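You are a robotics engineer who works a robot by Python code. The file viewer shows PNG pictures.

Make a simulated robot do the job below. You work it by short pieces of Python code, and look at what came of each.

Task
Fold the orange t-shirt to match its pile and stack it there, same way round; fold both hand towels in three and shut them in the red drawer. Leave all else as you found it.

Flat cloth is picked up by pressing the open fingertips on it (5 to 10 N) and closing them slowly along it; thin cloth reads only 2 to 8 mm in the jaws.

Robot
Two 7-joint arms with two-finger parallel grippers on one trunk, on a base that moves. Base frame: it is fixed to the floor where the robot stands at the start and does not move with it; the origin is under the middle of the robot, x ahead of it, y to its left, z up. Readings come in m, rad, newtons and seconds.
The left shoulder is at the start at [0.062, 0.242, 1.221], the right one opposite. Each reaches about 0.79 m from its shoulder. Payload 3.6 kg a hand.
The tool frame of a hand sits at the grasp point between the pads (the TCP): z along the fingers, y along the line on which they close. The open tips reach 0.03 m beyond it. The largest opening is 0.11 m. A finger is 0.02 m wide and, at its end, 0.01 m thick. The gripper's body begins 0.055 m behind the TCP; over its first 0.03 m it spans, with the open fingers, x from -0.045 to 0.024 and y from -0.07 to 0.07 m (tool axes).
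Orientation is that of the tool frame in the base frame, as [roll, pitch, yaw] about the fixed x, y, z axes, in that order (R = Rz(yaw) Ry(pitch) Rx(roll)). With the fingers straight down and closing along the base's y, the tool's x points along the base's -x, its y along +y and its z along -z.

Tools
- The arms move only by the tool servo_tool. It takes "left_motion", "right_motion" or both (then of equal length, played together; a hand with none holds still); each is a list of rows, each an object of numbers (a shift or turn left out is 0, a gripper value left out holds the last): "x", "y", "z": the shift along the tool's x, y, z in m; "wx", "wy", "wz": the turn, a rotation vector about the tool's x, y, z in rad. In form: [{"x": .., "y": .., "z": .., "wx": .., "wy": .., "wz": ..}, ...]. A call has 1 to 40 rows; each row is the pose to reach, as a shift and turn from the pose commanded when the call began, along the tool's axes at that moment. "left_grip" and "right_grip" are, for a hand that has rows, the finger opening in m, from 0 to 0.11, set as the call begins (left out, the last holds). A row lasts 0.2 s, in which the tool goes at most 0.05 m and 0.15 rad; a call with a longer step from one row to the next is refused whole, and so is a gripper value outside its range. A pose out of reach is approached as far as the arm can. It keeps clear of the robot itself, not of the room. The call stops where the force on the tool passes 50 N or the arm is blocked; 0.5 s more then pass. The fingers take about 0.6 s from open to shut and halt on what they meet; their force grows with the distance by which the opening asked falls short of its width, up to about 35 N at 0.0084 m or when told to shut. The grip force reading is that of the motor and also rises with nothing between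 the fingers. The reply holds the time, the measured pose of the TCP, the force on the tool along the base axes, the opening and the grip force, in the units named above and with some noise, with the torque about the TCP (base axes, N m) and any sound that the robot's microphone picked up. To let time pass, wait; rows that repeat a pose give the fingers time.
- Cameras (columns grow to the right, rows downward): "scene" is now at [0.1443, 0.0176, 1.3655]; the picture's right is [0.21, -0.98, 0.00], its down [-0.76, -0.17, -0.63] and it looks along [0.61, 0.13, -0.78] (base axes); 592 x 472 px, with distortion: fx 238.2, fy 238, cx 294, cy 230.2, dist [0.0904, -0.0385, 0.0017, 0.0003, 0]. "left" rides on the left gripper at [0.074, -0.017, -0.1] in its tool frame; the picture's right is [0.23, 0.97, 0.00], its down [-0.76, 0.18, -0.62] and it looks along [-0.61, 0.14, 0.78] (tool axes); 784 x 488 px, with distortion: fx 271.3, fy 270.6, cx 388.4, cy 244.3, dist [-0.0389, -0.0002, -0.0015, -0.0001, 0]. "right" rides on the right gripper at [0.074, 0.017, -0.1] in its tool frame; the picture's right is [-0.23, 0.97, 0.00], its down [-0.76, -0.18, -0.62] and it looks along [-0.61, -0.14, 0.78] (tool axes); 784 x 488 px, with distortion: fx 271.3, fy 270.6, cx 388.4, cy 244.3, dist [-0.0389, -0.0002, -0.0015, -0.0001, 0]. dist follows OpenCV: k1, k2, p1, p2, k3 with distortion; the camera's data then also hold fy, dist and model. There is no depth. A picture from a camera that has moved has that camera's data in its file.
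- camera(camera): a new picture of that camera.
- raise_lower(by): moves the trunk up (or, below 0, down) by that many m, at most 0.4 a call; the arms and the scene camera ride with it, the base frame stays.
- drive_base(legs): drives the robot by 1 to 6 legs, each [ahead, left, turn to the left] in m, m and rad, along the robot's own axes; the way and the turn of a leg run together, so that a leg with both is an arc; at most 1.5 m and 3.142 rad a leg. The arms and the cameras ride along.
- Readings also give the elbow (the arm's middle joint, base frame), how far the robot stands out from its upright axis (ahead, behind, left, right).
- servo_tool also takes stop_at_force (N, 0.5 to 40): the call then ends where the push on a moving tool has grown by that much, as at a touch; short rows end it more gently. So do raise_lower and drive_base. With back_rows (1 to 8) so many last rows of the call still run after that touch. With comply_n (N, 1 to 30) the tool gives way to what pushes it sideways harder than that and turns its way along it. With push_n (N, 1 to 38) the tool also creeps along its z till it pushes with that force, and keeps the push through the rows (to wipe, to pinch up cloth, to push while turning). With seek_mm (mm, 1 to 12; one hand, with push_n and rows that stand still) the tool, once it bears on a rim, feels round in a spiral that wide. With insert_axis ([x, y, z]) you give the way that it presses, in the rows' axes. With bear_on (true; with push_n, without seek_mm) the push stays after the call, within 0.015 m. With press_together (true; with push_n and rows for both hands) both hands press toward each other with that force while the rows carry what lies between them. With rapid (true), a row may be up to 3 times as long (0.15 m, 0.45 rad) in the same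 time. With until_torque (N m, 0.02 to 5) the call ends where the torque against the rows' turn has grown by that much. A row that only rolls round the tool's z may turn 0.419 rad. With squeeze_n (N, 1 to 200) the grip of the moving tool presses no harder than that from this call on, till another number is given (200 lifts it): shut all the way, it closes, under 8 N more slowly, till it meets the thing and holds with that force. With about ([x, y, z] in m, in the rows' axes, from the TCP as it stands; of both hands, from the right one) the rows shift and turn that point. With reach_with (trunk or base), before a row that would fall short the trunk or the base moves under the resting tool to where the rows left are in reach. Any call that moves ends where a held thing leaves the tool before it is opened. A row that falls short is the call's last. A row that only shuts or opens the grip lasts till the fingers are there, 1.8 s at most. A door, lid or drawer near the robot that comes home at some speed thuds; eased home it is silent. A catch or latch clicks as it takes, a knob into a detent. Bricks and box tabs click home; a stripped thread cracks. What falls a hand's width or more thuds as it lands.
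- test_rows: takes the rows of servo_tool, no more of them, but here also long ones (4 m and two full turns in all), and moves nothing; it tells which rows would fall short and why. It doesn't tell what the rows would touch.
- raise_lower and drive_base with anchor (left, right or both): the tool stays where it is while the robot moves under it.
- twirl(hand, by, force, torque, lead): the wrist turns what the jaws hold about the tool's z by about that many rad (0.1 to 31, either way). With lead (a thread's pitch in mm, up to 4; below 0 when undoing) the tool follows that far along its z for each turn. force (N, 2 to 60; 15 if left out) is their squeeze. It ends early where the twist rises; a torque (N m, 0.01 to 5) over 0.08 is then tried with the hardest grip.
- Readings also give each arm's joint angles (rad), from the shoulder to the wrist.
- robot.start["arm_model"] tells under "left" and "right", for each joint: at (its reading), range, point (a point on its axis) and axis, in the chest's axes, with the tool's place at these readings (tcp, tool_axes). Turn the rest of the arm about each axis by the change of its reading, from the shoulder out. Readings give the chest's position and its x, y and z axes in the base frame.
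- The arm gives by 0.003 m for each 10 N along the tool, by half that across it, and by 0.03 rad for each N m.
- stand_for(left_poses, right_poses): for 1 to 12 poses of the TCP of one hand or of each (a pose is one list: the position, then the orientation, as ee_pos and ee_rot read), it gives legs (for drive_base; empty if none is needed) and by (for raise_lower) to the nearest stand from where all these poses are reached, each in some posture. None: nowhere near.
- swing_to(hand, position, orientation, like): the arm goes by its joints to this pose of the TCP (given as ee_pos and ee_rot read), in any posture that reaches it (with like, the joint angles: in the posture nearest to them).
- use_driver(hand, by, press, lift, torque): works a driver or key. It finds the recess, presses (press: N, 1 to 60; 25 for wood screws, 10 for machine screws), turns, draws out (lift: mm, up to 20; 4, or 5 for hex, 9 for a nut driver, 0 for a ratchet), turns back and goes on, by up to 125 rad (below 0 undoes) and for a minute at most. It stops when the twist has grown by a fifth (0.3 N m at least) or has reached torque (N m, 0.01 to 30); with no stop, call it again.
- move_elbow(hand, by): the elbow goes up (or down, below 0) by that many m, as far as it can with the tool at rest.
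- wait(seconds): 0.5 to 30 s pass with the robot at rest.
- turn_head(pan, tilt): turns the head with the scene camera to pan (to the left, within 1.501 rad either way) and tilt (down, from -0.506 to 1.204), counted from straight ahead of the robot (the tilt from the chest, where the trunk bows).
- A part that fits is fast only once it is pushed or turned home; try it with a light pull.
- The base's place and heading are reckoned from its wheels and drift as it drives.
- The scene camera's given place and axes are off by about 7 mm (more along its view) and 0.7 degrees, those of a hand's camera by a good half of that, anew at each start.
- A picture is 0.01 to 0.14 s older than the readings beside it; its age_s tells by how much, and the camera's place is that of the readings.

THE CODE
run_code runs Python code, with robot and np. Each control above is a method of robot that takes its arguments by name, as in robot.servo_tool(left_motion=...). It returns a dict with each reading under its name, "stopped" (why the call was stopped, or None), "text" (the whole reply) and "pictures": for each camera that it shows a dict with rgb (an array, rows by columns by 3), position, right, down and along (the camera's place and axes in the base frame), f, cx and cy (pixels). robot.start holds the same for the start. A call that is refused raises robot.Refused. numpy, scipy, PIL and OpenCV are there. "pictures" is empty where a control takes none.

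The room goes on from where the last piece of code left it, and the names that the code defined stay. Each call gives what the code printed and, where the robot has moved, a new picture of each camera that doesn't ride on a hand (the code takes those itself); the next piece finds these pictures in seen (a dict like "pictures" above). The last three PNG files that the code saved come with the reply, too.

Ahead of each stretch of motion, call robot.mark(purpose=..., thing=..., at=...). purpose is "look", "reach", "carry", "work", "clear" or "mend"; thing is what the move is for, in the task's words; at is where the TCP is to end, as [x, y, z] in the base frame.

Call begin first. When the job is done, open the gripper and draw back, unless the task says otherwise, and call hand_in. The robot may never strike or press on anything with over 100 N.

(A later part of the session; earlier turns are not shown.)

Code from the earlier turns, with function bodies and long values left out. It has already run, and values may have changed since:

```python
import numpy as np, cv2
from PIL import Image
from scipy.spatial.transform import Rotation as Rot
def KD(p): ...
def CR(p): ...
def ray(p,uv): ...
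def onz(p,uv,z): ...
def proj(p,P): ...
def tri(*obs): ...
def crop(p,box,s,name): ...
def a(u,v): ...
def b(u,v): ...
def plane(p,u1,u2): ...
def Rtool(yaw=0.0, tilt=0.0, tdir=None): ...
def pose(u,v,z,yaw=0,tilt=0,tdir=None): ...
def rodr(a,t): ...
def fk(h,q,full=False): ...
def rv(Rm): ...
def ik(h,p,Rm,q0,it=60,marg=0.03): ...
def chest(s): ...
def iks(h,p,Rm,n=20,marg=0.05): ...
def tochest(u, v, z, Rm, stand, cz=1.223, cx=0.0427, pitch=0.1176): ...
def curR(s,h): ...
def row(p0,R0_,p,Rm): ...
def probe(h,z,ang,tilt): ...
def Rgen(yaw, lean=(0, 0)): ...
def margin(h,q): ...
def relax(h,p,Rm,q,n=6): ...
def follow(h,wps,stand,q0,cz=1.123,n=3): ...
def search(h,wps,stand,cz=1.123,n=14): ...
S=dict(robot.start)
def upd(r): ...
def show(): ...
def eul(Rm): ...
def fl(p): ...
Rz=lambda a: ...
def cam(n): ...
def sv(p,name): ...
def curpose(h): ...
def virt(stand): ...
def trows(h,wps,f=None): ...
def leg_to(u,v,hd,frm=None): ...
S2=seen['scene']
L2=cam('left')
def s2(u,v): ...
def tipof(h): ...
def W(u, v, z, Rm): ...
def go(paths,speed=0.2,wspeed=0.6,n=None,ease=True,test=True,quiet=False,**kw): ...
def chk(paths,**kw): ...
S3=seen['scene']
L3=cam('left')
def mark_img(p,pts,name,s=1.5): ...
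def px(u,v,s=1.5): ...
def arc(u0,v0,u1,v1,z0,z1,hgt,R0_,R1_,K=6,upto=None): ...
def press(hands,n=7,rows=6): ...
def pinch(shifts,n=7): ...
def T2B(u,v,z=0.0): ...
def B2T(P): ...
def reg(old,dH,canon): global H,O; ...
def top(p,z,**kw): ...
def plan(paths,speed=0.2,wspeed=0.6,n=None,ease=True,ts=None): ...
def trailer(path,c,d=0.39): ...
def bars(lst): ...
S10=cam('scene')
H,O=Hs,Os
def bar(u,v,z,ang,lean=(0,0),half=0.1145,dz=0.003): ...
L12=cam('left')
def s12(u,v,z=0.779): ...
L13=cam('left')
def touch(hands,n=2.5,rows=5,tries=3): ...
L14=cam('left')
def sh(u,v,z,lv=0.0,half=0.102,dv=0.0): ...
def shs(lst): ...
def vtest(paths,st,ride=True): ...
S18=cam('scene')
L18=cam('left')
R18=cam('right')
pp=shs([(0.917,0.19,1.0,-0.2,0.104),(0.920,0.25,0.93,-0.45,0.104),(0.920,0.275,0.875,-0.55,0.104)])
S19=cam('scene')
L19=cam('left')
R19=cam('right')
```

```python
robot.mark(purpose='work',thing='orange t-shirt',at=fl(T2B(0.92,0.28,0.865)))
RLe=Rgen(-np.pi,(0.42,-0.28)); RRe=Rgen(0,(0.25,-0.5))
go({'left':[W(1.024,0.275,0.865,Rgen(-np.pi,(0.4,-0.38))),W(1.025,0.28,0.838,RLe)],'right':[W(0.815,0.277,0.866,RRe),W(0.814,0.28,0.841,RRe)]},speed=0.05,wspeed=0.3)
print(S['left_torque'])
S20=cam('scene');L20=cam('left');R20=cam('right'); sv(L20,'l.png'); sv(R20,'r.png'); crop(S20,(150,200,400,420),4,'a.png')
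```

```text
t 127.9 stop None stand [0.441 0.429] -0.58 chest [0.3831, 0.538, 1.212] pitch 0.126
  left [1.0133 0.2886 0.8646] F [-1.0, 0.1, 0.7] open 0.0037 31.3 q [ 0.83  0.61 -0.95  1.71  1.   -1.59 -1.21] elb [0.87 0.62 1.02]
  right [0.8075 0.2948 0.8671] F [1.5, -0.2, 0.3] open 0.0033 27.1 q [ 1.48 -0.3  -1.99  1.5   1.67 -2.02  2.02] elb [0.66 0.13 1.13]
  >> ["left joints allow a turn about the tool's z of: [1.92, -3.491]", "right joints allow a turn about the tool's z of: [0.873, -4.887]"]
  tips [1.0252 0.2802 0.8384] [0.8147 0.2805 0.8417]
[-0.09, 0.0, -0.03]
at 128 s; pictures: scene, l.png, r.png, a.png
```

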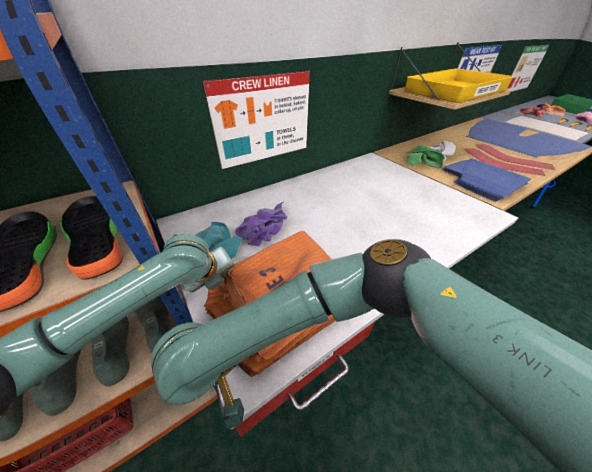

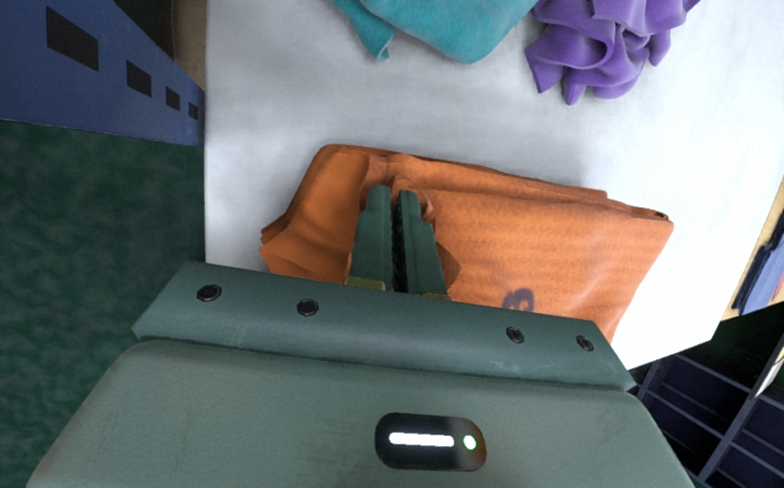

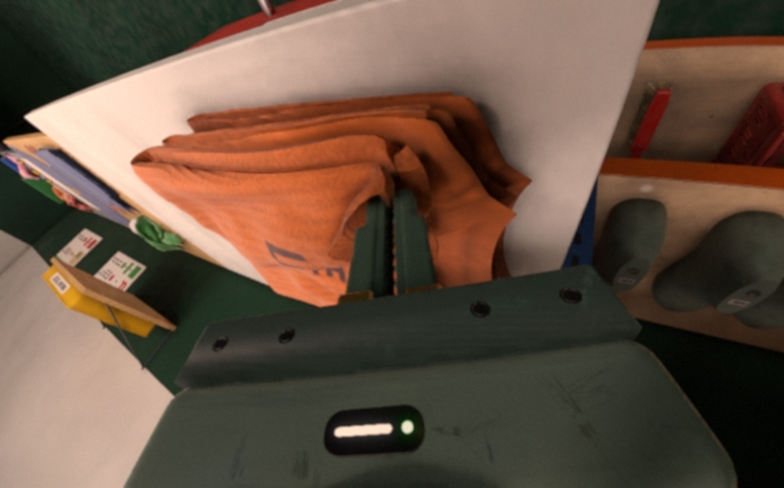

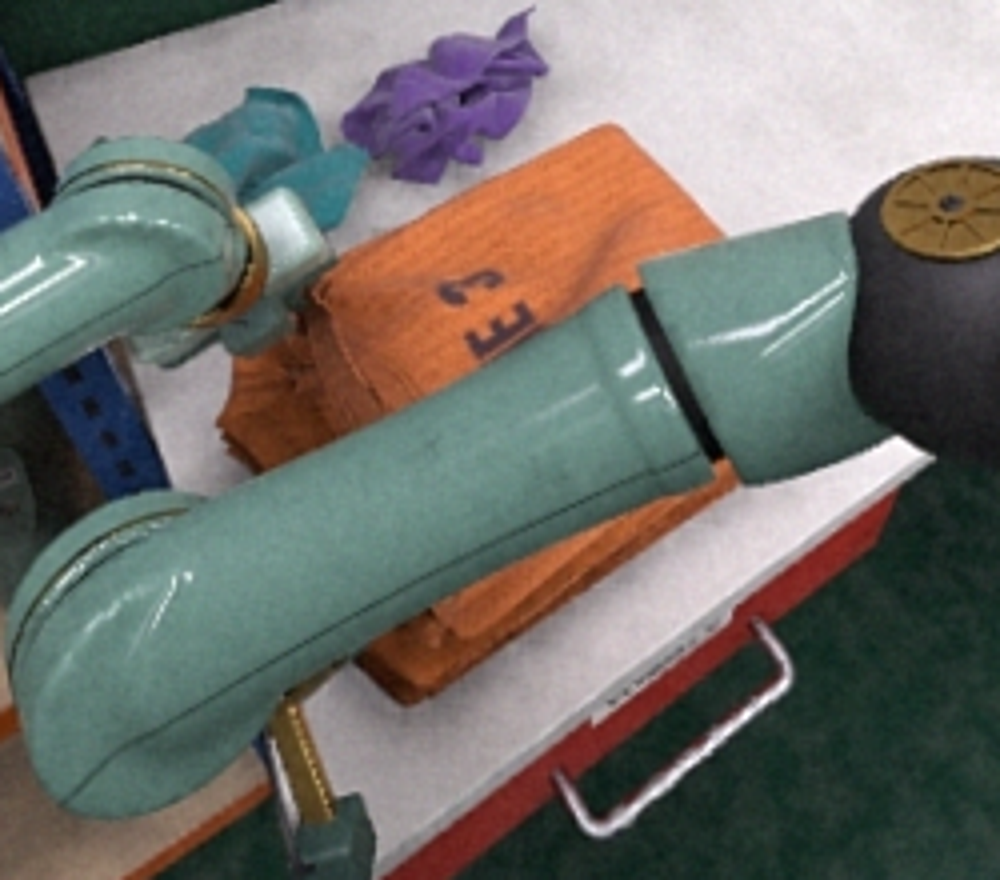

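```python
def Wf(u,vf,z,yaw,ln,op):
    # place the -v fingertip (its middle) at (u,vf,z)
    Rm=Rgen(yaw,ln); y=Rm[:,1]; y=y if (Rz(-H)@y)[1]>0 else -y
    return (T2B(u,vf,z)+(op/2+0.005)*y-0.03*Rm[:,2],Rm)
op=0.024
pp={'left':[Wf(1.025,0.273,0.839,-np.pi,(0.42,0.0),op),Wf(1.025,0.29,0.836,-np.pi,(0.42,0.25),op),Wf(1.025,0.328,0.832,-np.pi,(0.42,0.38),op),Wf(1.022,0.335,0.86,-np.pi,(0.42,0.38),op),Wf(1.01,0.24,0.95,-np.pi,(0.35,0.1),op)],
    'right':[Wf(0.815,0.273,0.843,0,(0.25,-0.15),op),Wf(0.815,0.29,0.840,0,(0.25,0.15),op),Wf(0.815,0.328,0.836,0,(0.25,0.3),op),Wf(0.815,0.335,0.865,0,(0.25,0.3),op),Wf(0.80,0.2,0.96,0,(0.25,0.1),op)]}
for p,Rm in pp['left']: print('cam',B2T(p+Rm@np.array([0.074,-0.017,-0.1])).round(3),'body',B2T(p+Rm@np.array([0.024,-0.07,-0.055])).round(3))
chk(pp,speed=0.08,wspeed=0.45)
robot.mark(purpose='work',thing='orange t-shirt',at=fl(T2B(0.92,0.345,0.865)))
go(pp,speed=0.08,wspeed=0.45,left_grip=op,right_grip=op)
S21=cam('scene');L21=cam('left');R21=cam('right'); sv(L21,'l.png'); sv(R21,'r.png'); crop(S21,(150,200,400,420),4,'a.png')
```

```text
cam [1.04  0.307 0.988] body [1.012 0.36  0.926]
cam [1.038 0.288 0.989] body [1.008 0.353 0.942]
cam [1.038 0.307 0.983] body [1.006 0.376 0.945]
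cam [1.035 0.314 1.011] body [1.003 0.383 0.973]
cam [1.034 0.26  1.1  ] body [1.002 0.318 1.046]
22 every row is in reach
t 133.5 stop None stand [0.441 0.429] -0.58 chest [0.3831, 0.5382, 1.2122] pitch 0.126
  left [1.0004 0.2533 0.9791] F [0.2, 0.1, 0.1] open 0.0238 0.0 q [ 1.34  0.4  -1.22  1.51  1.74 -2.35 -0.74] elb [0.92 0.52 1.12]
  right [0.7929 0.2141 0.99  ] F [0.6, -0.2, -0.5] open 0.0242 0.1 q [ 1.57  0.34 -1.56  1.95  1.78 -1.65  1.54] elb [ 0.57 -0.04  1.17]
  >> ["left joints allow a turn about the tool's z of: [2.269, -3.84]", "right joints allow a turn about the tool's z of: [1.571, -4.712]"]
  tips [1.0105 0.2563 0.951 ] [0.8002 0.2171 0.961 ]
at 133 s; pictures: scene, l.png, r.png, a.png
```

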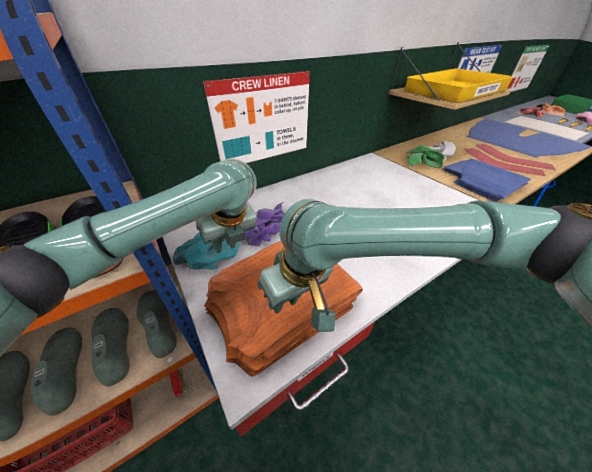

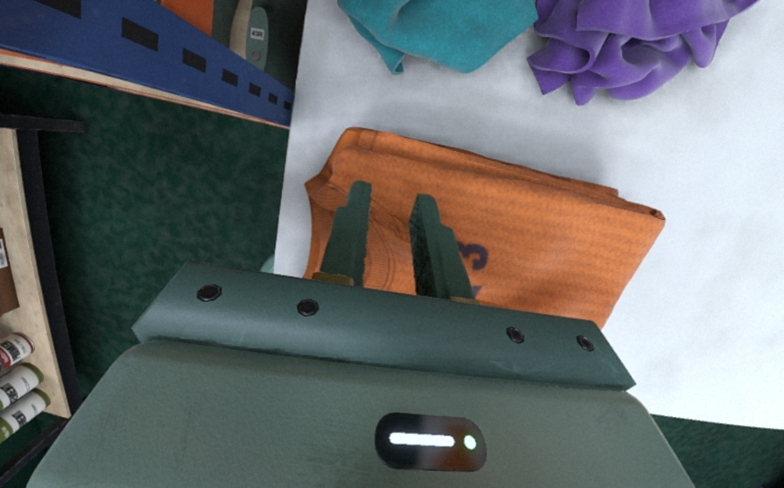

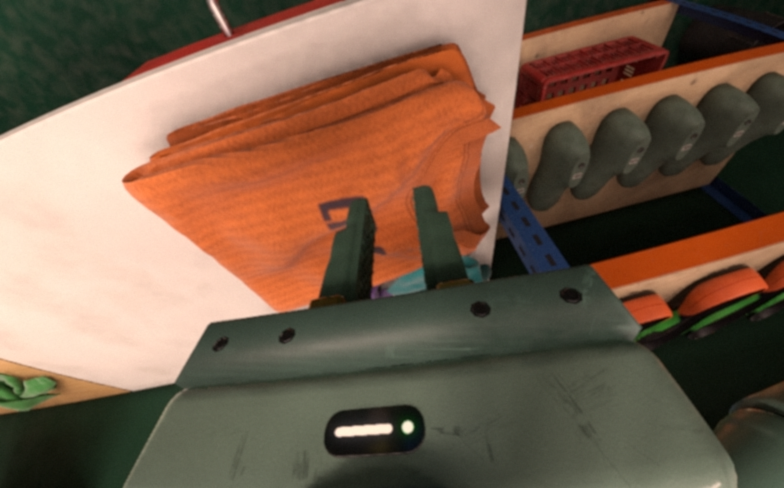

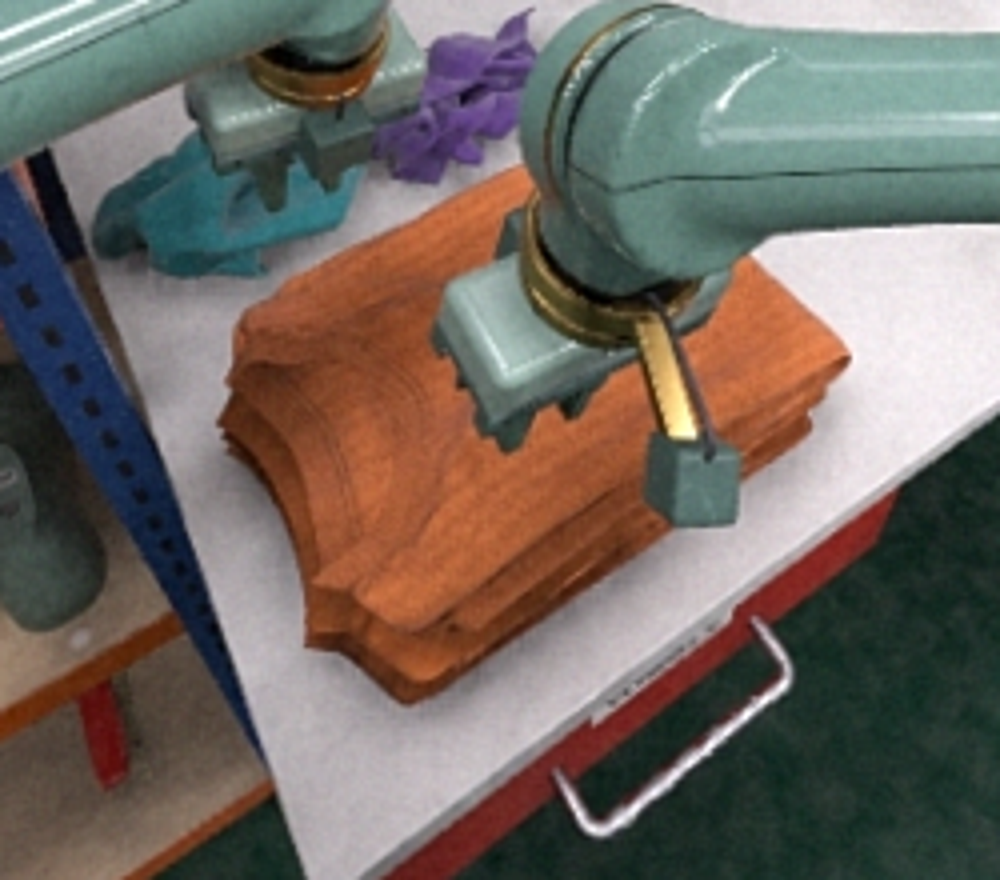

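```python
crop(L2,(360,110,784,290),4,'a.png')
ims=[np.array(Image.fromarray(p['rgb']).crop(b_).resize((1500,int(1500*(b_[3]-b_[1])/(b_[2]-b_[0]))),Image.BICUBIC)) for p,b_ in ((L21,(320,0,784,120)),(L13,(300,0,784,130)),(L12,(160,0,570,90)))]
Image.fromarray(np.vstack(ims)).save('b.png')
ims=[np.array(Image.fromarray(p['rgb']).crop(b_).resize((1400,int(1400*(b_[3]-b_[1])/(b_[2]-b_[0]))),Image.BICUBIC)) for p,b_ in ((S20,(165,195,305,275)),(S10,(75,190,230,245)))]
Image.fromarray(np.vstack(ims)).save('c.png')
```

```text
at 133 s; pictures: a.png, b.png, c.png
```

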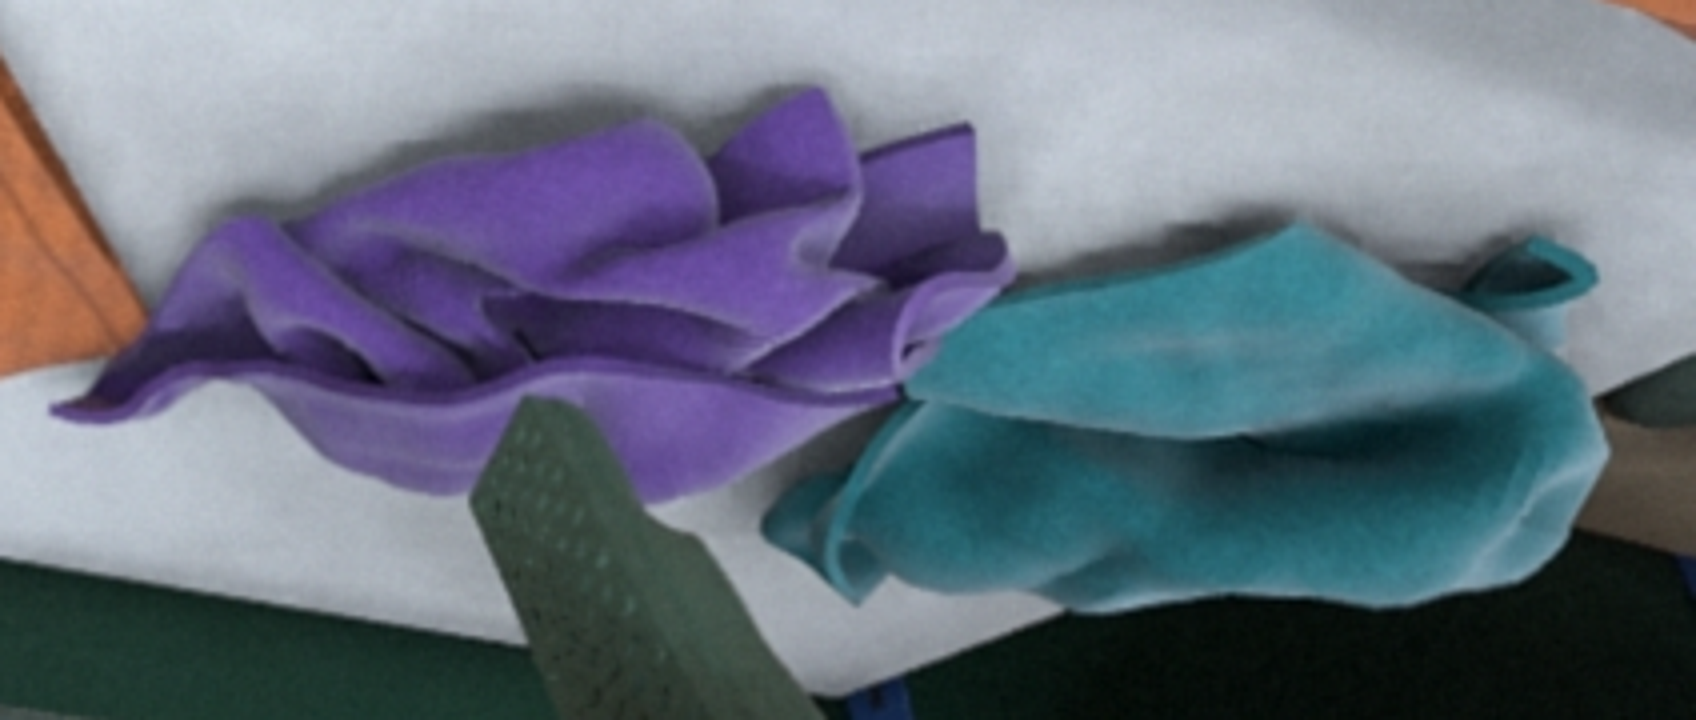

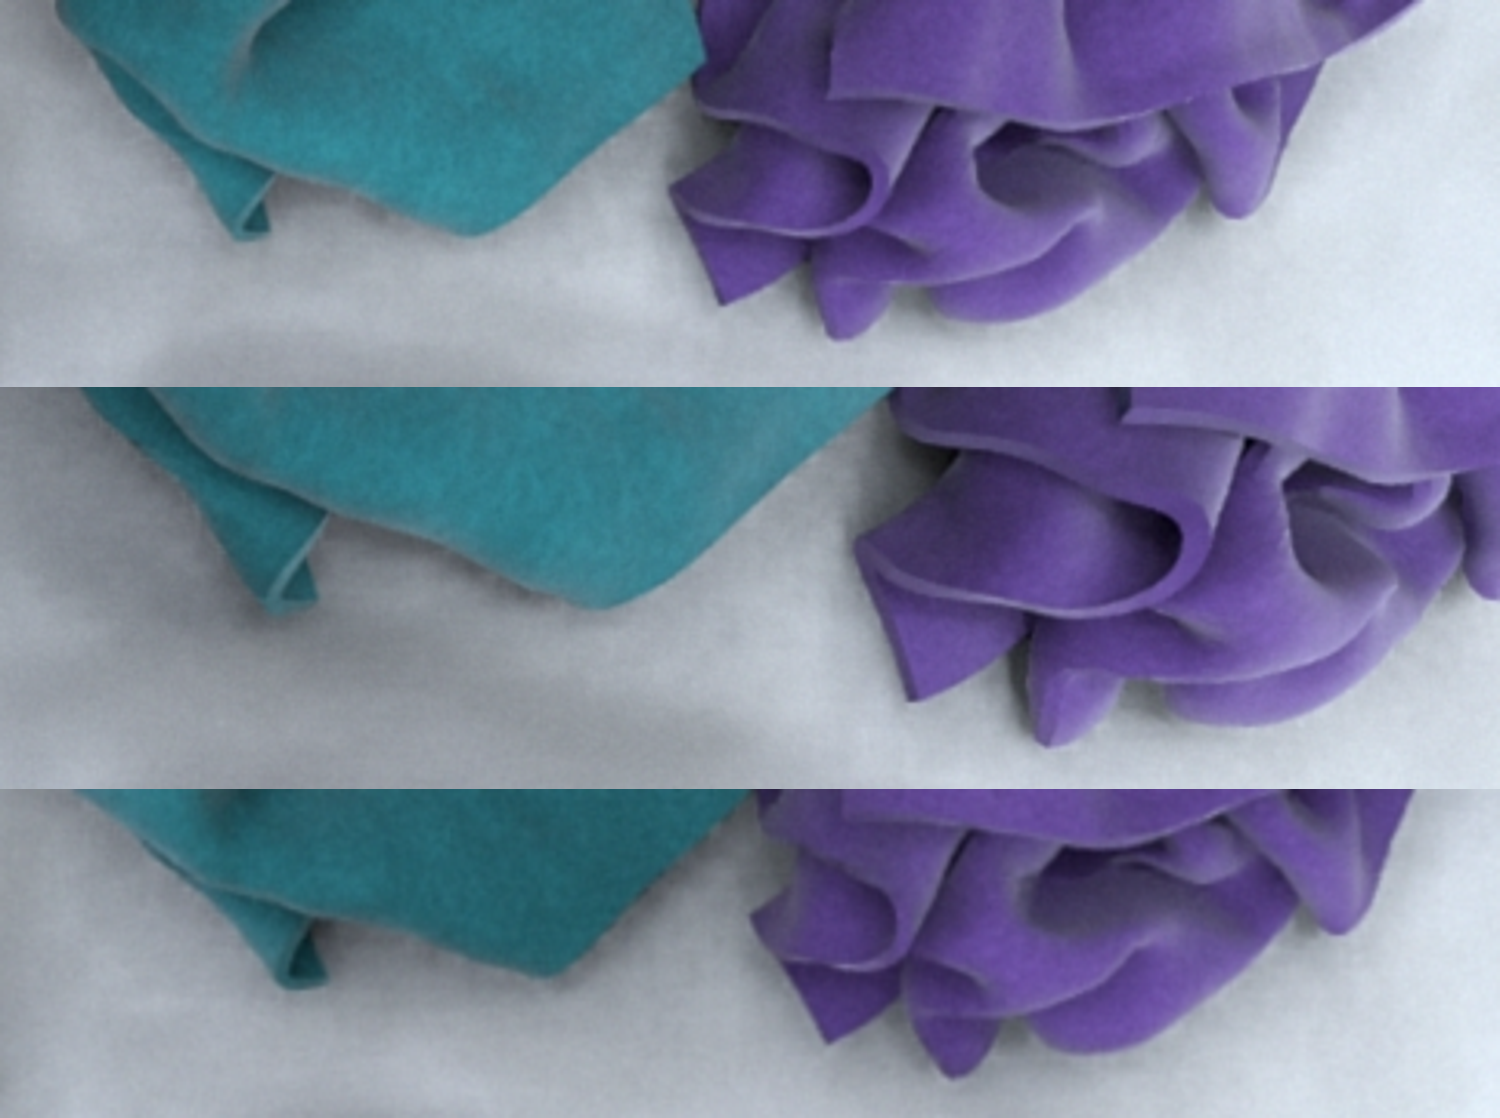

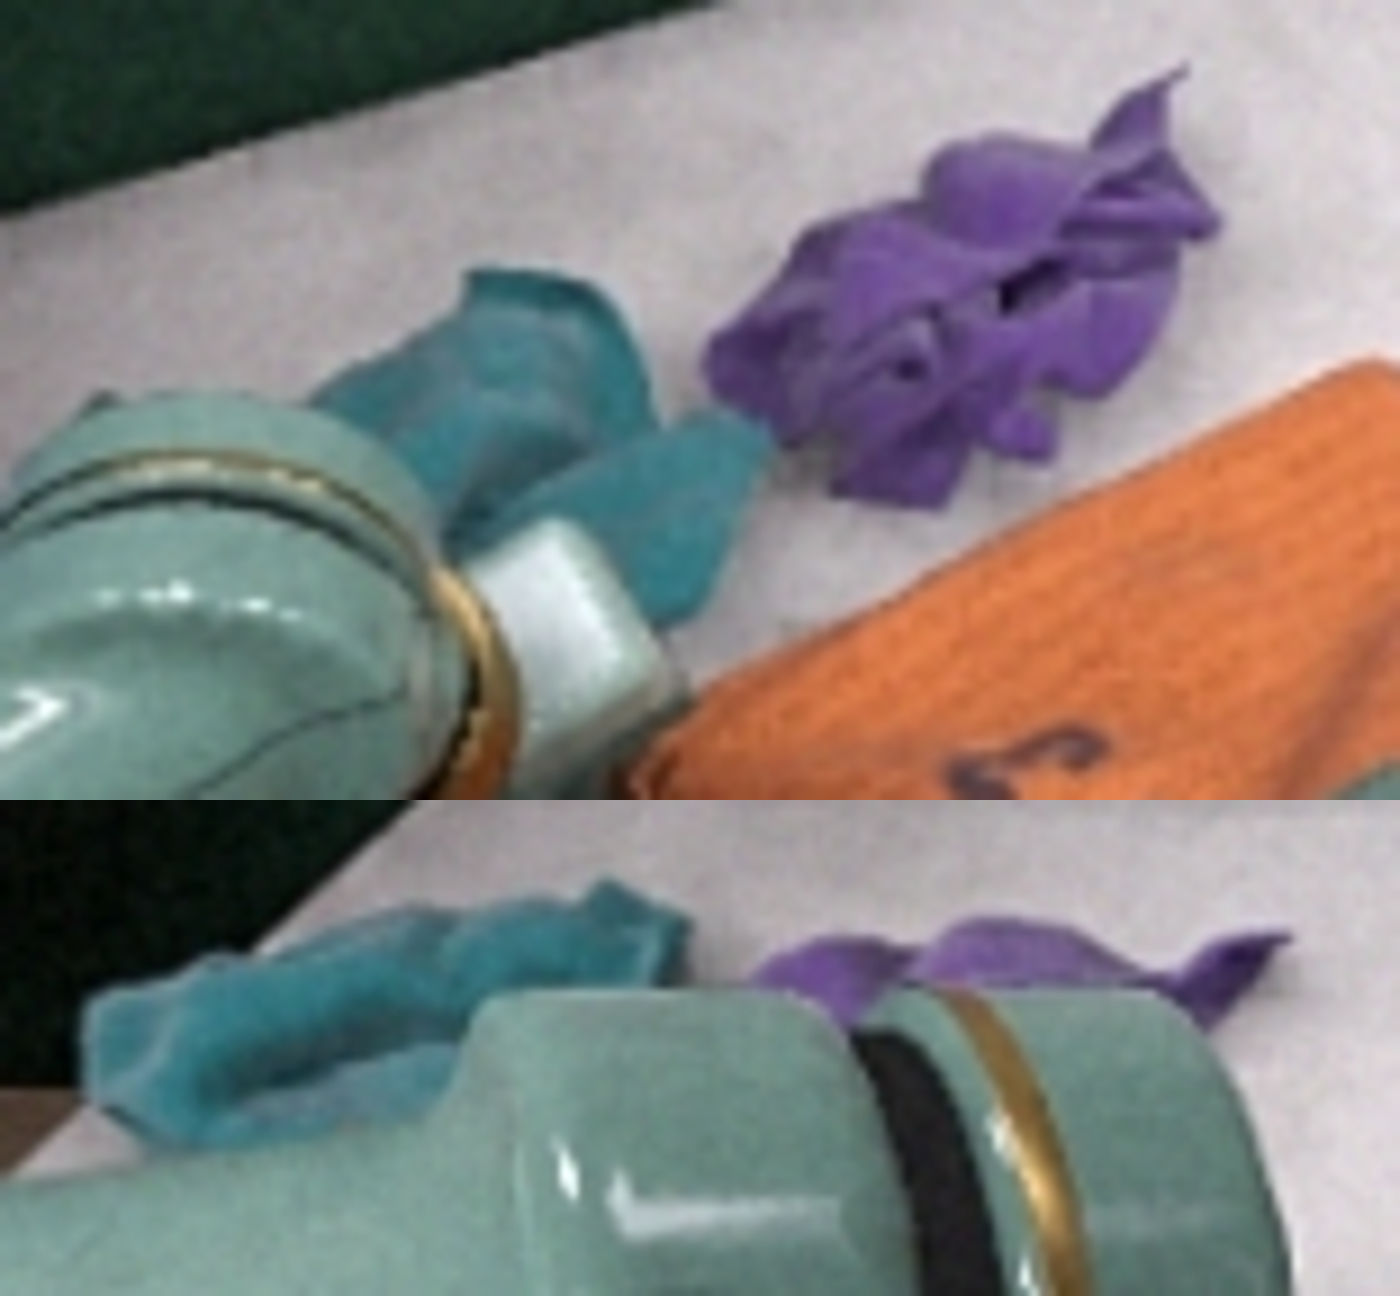

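```python
ims=[np.array(Image.fromarray(p['rgb']).crop(b_).resize((1400,int(1400*(b_[3]-b_[1])/(b_[2]-b_[0]))),Image.BICUBIC)) for p,b_ in ((L20,(504,0,784,110)),(L19,(404,0,684,90)),(L18,(340,0,620,90)))]
Image.fromarray(np.vstack(ims)).save('b.png')
print([i.shape for i in ims])
def s20(u,v): return (165+u/10-.5,195+v/10-.5)
print('P3',*(lambda r:(B2T(r[0]),r[1]))(tri((L21,(575.6,30)),(L13,(662.5,10.2)))))
print('P2',*(lambda r:(B2T(r[0]),r[1]))(tri((L21,(543,94)),(S20,s20(945,508)))))
print('P1',B2T(onz(S20,[s20(1185,65)],0.785)))
```

```text
[(550, 1400, 3), (450, 1400, 3), (450, 1400, 3)]
P3 [1.1905 0.1203 0.7974] [0.0012, 0.0012]
P2 [1.1333 0.1223 0.783 ] [0.0012, 0.0012]
P1 [[ 1.3183 -0.0881  0.785 ]]
at 133 s; pictures: b.png
```

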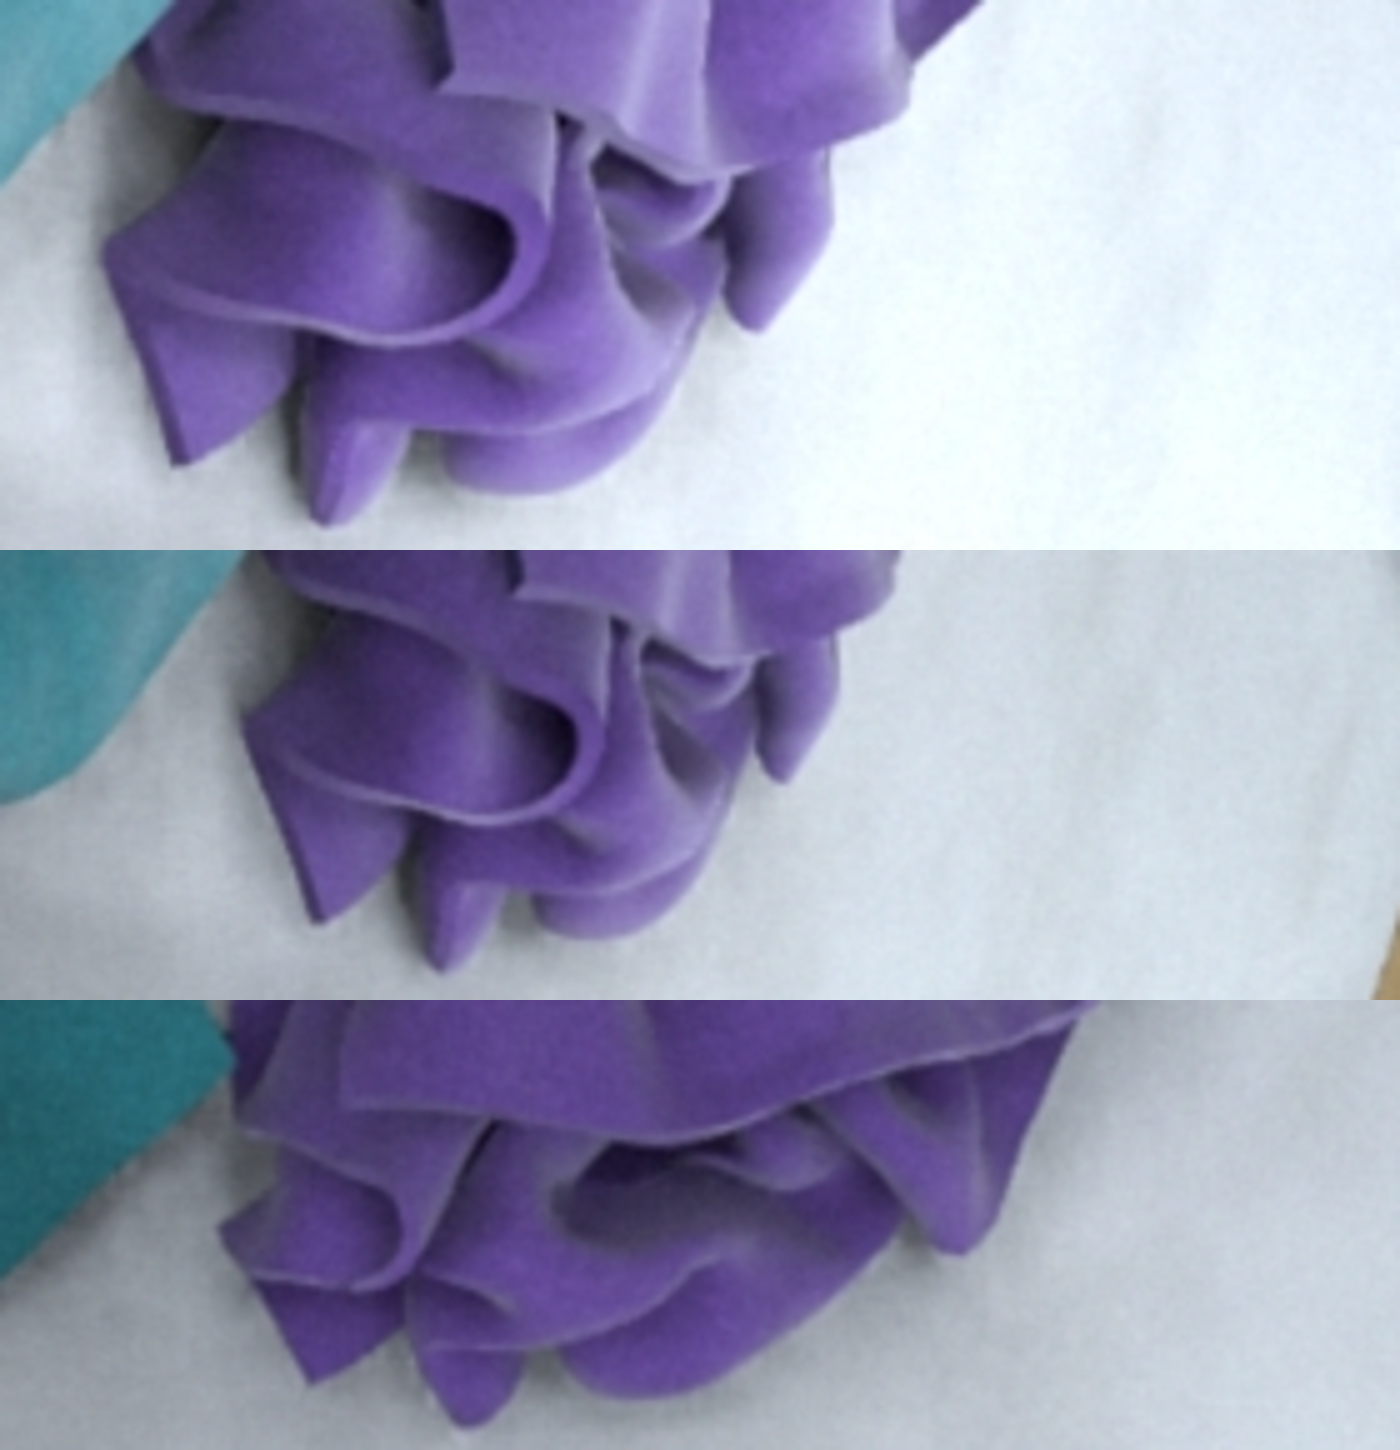

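```python
r_=tri((L20,(591.5,17.5)),(L19,(506,9.1)),(L18,(408,20.5)),(L21,(575.6,30))); print('P3',B2T(r_[0]),r_[1])
r_=tri((L20,(504+178/5-.5,465/5-.5)),(L19,(404+318/5-.5,(923-550)/5-.5)),(L18,(340+310/5-.5,385/5-.5)),(L21,(543,94))); print('P2',B2T(r_[0]),r_[1])
r_=tri((L20,(504+715/5-.5,178/5-.5)),(L18,(340+660/5-.5,140/5-.5))); print('edge',B2T(r_[0]),r_[1])
Hs,Os=H,O.copy(); H=0.23; O=np.array([0,0,0.])
print('P3 in L2',proj(L2,[T2B(1.195,0.145,0.80),T2B(1.2,0.145,0.82)]), 'L3',proj(L3,[T2B(1.2,0.145,0.82)]))
H,O=Hs,Os
sv(L3,'a.png'); crop(S3,(50,250,180,345),10,'b.png'); crop(S2,(40,240,170,325),10,'c.png')
```

```text
P3 [1.1828 0.1252 0.8083] [0.0013, 0.0021, 0.0026, 0.0007]
P2 [1.1368 0.1169 0.7676] [0.0009, 0.0015, 0.0014, 0.001]
edge [1.1956 0.0524 0.8106] [0.0014, 0.0014]
P3 in L2 [[569.1651 199.47  ]
 [569.3521 217.6867]] L3 [[830.4169 201.0022]]
at 133 s; pictures: a.png, b.png, c.png
```

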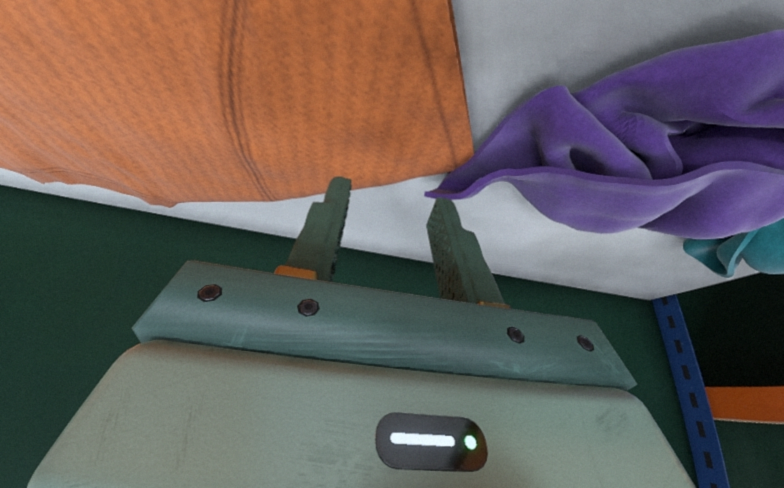

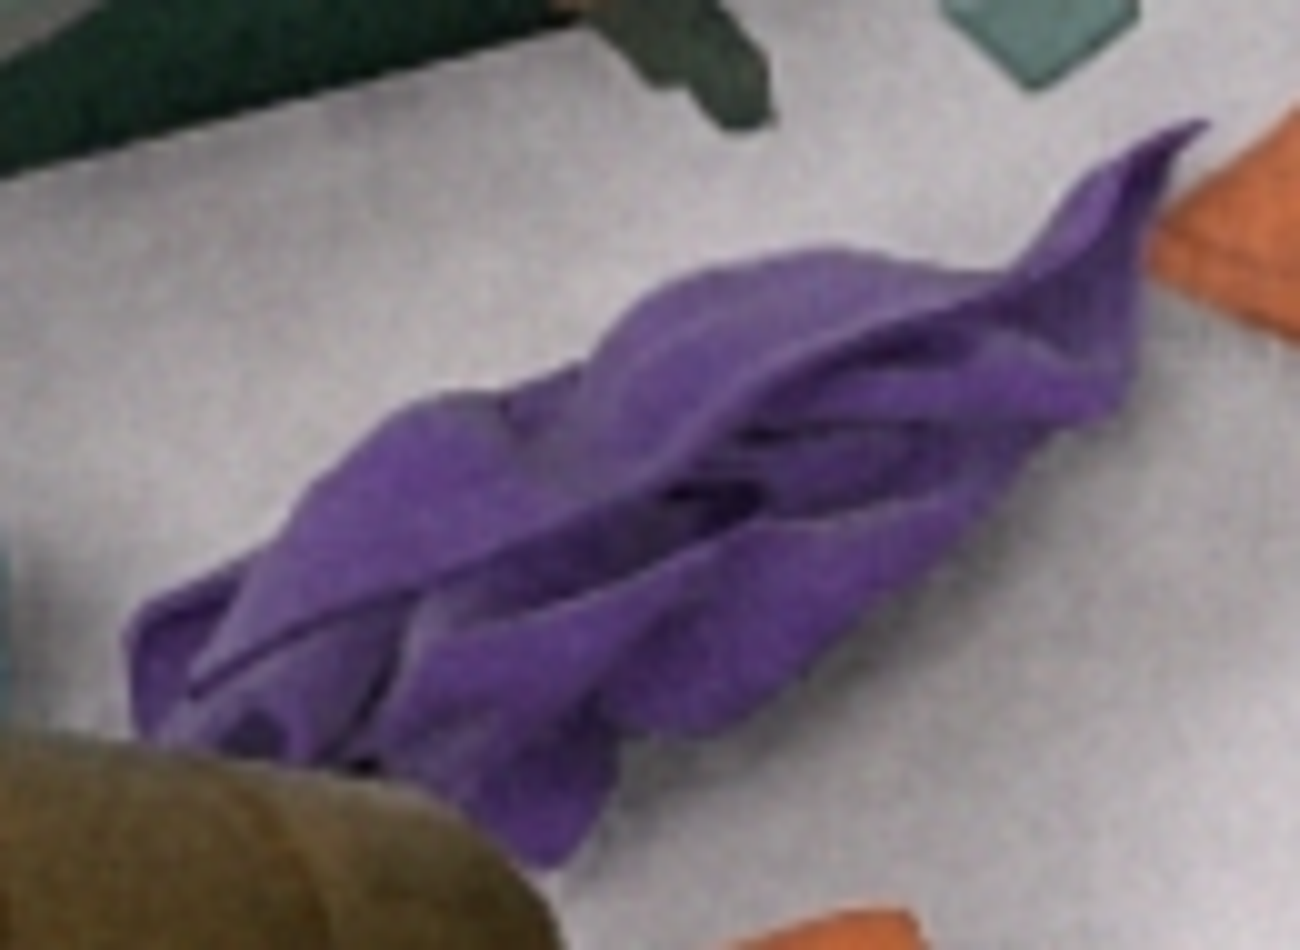

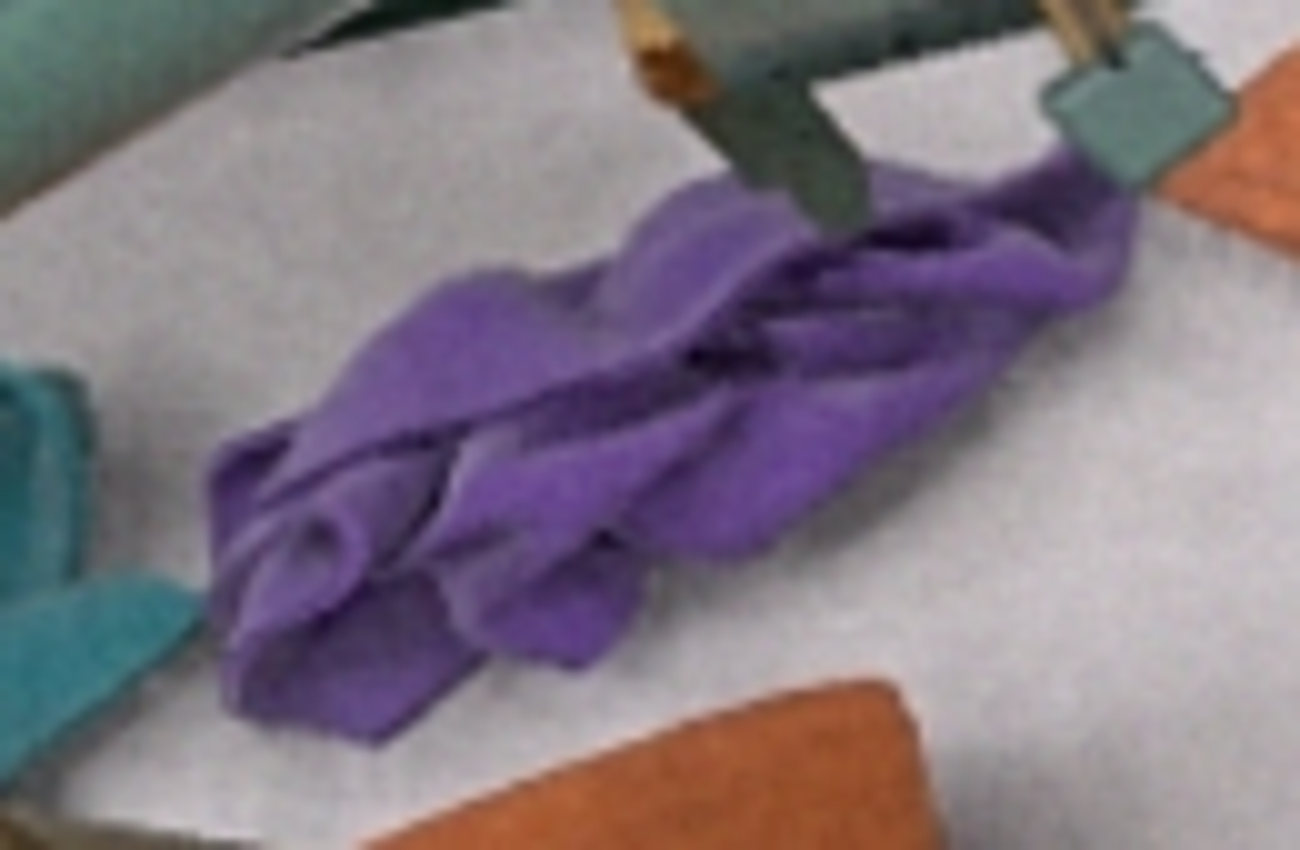

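```python
def tch(p,Rm,stand,cz):
    pitch=max(0,0.117+0.94*(1.223-cz)); cx=0.0427+0.335*(1.223-cz)
    Rb=Rz(H+stand[2]); o=T2B(stand[0],stand[1])+Rb@np.array([cx,0,cz]); Rc=Rb@Rot.from_euler('y',pitch).as_matrix()
    return Rc.T@(p-o),Rc.T@Rm,o,Rc
def ikw(h,w,stand,cz,q0):
    p,Rm,o,Rc=tch(*w,stand,cz); q,e=ik(h,p,Rm,q0,it=80)
    if e<1e-3: q=relax(h,p,Rm,q,6)
    return q,e,B2T(o+Rc@fk(h,q,True)[2][3])
for cz in (1.16,1.12,1.08):
  for st in [(0.535,0.03,0.0),(0.535,0.03,0.15),(0.535,-0.03,0.2)]:
    for ln in (0.5,0.7):
        q,e,el=ikw('right',W(1.30,-0.07,0.776,Rtool(0.1,ln)),st,cz,[1.3,0.0,-1.5,0.8,1.4,-1.0,1.0])
        q2,e2,el2=ikw('left',W(1.2,0.11,0.80,Rgen(-np.pi,(0.45,0))),st,cz,[1.3,0.2,-1.0,1.0,1.2,-1.6,-1.2])
        print(cz,st,ln,'R %.3f'%e,q.round(2),'L %.3f'%e2,q2.round(2),el2.round(2))
```

```text
1.16 (0.535, 0.03, 0.0) 0.5 R 0.034 [ 1.43 -0.14 -1.83  0.13  1.86 -0.88  0.49] L 0.000 [ 1.26  0.21 -1.25  1.14  1.14 -1.5  -1.79] [0.9  0.31 1.02]
1.16 (0.535, 0.03, 0.0) 0.7 R 0.000 [ 1.31  0.02 -1.3   0.51  0.94 -0.8   0.82] L 0.000 [ 1.26  0.21 -1.25  1.14  1.14 -1.5  -1.79] [0.9  0.31 1.02]
1.16 (0.535, 0.03, 0.15) 0.5 R 0.000 [ 1.32  0.25 -1.25  0.68  1.18 -1.1   0.86] L 0.000 [ 1.32 -0.07 -1.29  0.82  1.13 -1.37 -1.98] [0.87 0.28 1.03]
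1.16 (0.535, 0.03, 0.15) 0.7 R 0.000 [ 1.24  0.38 -1.3   0.95  0.88 -0.96  1.12] L 0.000 [ 1.32 -0.07 -1.29  0.82  1.13 -1.37 -1.98] [0.87 0.28 1.03]
1.16 (0.535, -0.03, 0.2) 0.5 R 0.000 [ 1.33  0.19 -1.26  0.64  1.15 -1.11  0.95] L 0.000 [ 1.31 -0.   -1.27  0.85  1.15 -1.34 -2.09] [0.85 0.25 1.03]
1.16 (0.535, -0.03, 0.2) 0.7 R 0.000 [ 1.25  0.31 -1.32  0.92  0.84 -1.01  1.23] L 0.000 [ 1.31 -0.   -1.27  0.85  1.15 -1.34 -2.09] [0.85 0.25 1.03]
1.12 (0.535, 0.03, 0.0) 0.5 R 0.000 [ 1.45 -0.01 -1.23  0.46  1.22 -1.12  0.73] L 0.000 [ 1.34  0.27 -1.23  1.3   1.23 -1.65 -1.69] [0.91 0.33 0.99]
1.12 (0.535, 0.03, 0.0) 0.7 R 0.000 [ 1.37  0.17 -1.32  0.86  0.95 -1.02  1.04] L 0.000 [ 1.34  0.27 -1.23  1.3   1.23 -1.65 -1.69] [0.91 0.33 0.99]
1.12 (0.535, 0.03, 0.15) 0.5 R 0.000 [ 1.38  0.37 -1.26  0.95  1.22 -1.26  1.02] L 0.000 [ 1.39  0.   -1.29  1.02  1.21 -1.53 -1.84] [0.89 0.3  1.01]
1.12 (0.535, 0.03, 0.15) 0.7 R 0.000 [ 1.31  0.47 -1.3   1.16  0.93 -1.12  1.22] L 0.000 [ 1.39  0.   -1.29  1.02  1.21 -1.53 -1.84] [0.89 0.3  1.01]
1.12 (0.535, -0.03, 0.2) 0.5 R 0.000 [ 1.39  0.31 -1.28  0.92  1.2  -1.29  1.13] L 0.000 [ 1.39  0.07 -1.26  1.05  1.23 -1.5  -1.95] [0.87 0.28 1.  ]
1.12 (0.535, -0.03, 0.2) 0.7 R 0.000 [ 1.32  0.41 -1.31  1.14  0.9  -1.18  1.33] L 0.000 [ 1.39  0.07 -1.26  1.05  1.23 -1.5  -1.95] [0.87 0.28 1.  ]
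1.08 (0.535, 0.03, 0.0) 0.5 R 0.000 [ 1.51  0.13 -1.26  0.79  1.27 -1.31  0.95] L 0.000 [ 1.43  0.31 -1.23  1.42  1.34 -1.78 -1.58] [0.93 0.34 0.97]
1.08 (0.535, 0.03, 0.0) 0.7 R 0.000 [ 1.44  0.26 -1.31  1.07  1.01 -1.18  1.15] L 0.000 [ 1.43  0.31 -1.23  1.42  1.34 -1.78 -1.58] [0.93 0.34 0.97]
1.08 (0.535, 0.03, 0.15) 0.5 R 0.000 [ 1.47  0.46 -1.27  1.13  1.29 -1.39  1.14] L 0.000 [ 1.48  0.05 -1.28  1.17  1.3  -1.67 -1.73] [0.9  0.32 0.98]
1.08 (0.535, 0.03, 0.15) 0.7 R 0.000 [ 1.4   0.54 -1.3   1.33  1.01 -1.25  1.29] L 0.000 [ 1.48  0.05 -1.28  1.17  1.3  -1.67 -1.73] [0.9  0.32 0.98]
1.08 (0.535, -0.03, 0.2) 0.5 R 0.000 [ 1.48  0.4  -1.28  1.1   1.27 -1.43  1.24] L 0.000 [ 1.47  0.12 -1.25  1.19  1.32 -1.64 -1.84] [0.88 0.3  0.98]
1.08 (0.535, -0.03, 0.2) 0.7 R 0.000 [ 1.41  0.48 -1.31  1.3   0.98 -1.32  1.4 ] L 0.000 [ 1.47  0.12 -1.25  1.19  1.32 -1.64 -1.84] [0.88 0.3  0.98]
at 133 s; pictures: none, as the robot has not moved
```

```python
def stand():
    x,y,th=S['robot x, y, heading']; b_=B2T([x,y,0]); return b_[0],b_[1],th-H
def RF(x,y,z,yaw,lean=(0,0)):  # fingertip waypoint in the robot's own frame
    u,v,hd=stand(); c,s_=np.cos(hd),np.sin(hd)
    return W(u+c*x-s_*y,v+s_*x+c*y,z,Rgen(yaw+hd,(c*lean[0]-s_*lean[1],s_*lean[0]+c*lean[1])))
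robot.mark(purpose='reach',thing='purple hand towel',at=fl(T2B(1.19,0.11,0.83)))
go({'left':[RF(0.55,0.09,1.0,-np.pi+0.1,(0.4,0))],'right':[RF(0.55,-0.16,1.0,0,(0.5,0))]},speed=0.2,left_grip=0.03,right_grip=0.04,quiet=True)
upd(robot.raise_lower(by=-0.07))
upd(robot.drive_base(legs=[leg_to(0.525,-0.03,0.15)])); show()
S22=cam('scene');L22=cam('left');R22=cam('right'); sv(L22,'l.png'); sv(R22,'r.png'); top(S22,0.779,name='a.png');
```

```text
t 140.2 stop None stand [ 0.527 -0.027] 0.159 chest [0.5876, 0.1535, 1.1414] pitch 0.192
  left [1.0436 0.1471 0.9582] F [0.1, 0.3, -0.3] open 0.0297 0.0 q [ 1.61  0.49 -1.4   1.87  1.72 -1.98 -1.07] elb [0.84 0.39 1.1 ]
  right [ 1.0809 -0.1011  0.9564] F [0.4, 0.7, -0.7] open 0.0403 0.1 q [ 1.65  0.74 -1.48  2.04  1.57 -1.79  1.87] elb [ 0.93 -0.4   1.11]
at 140 s; pictures: scene, l.png, r.png, a.png
```

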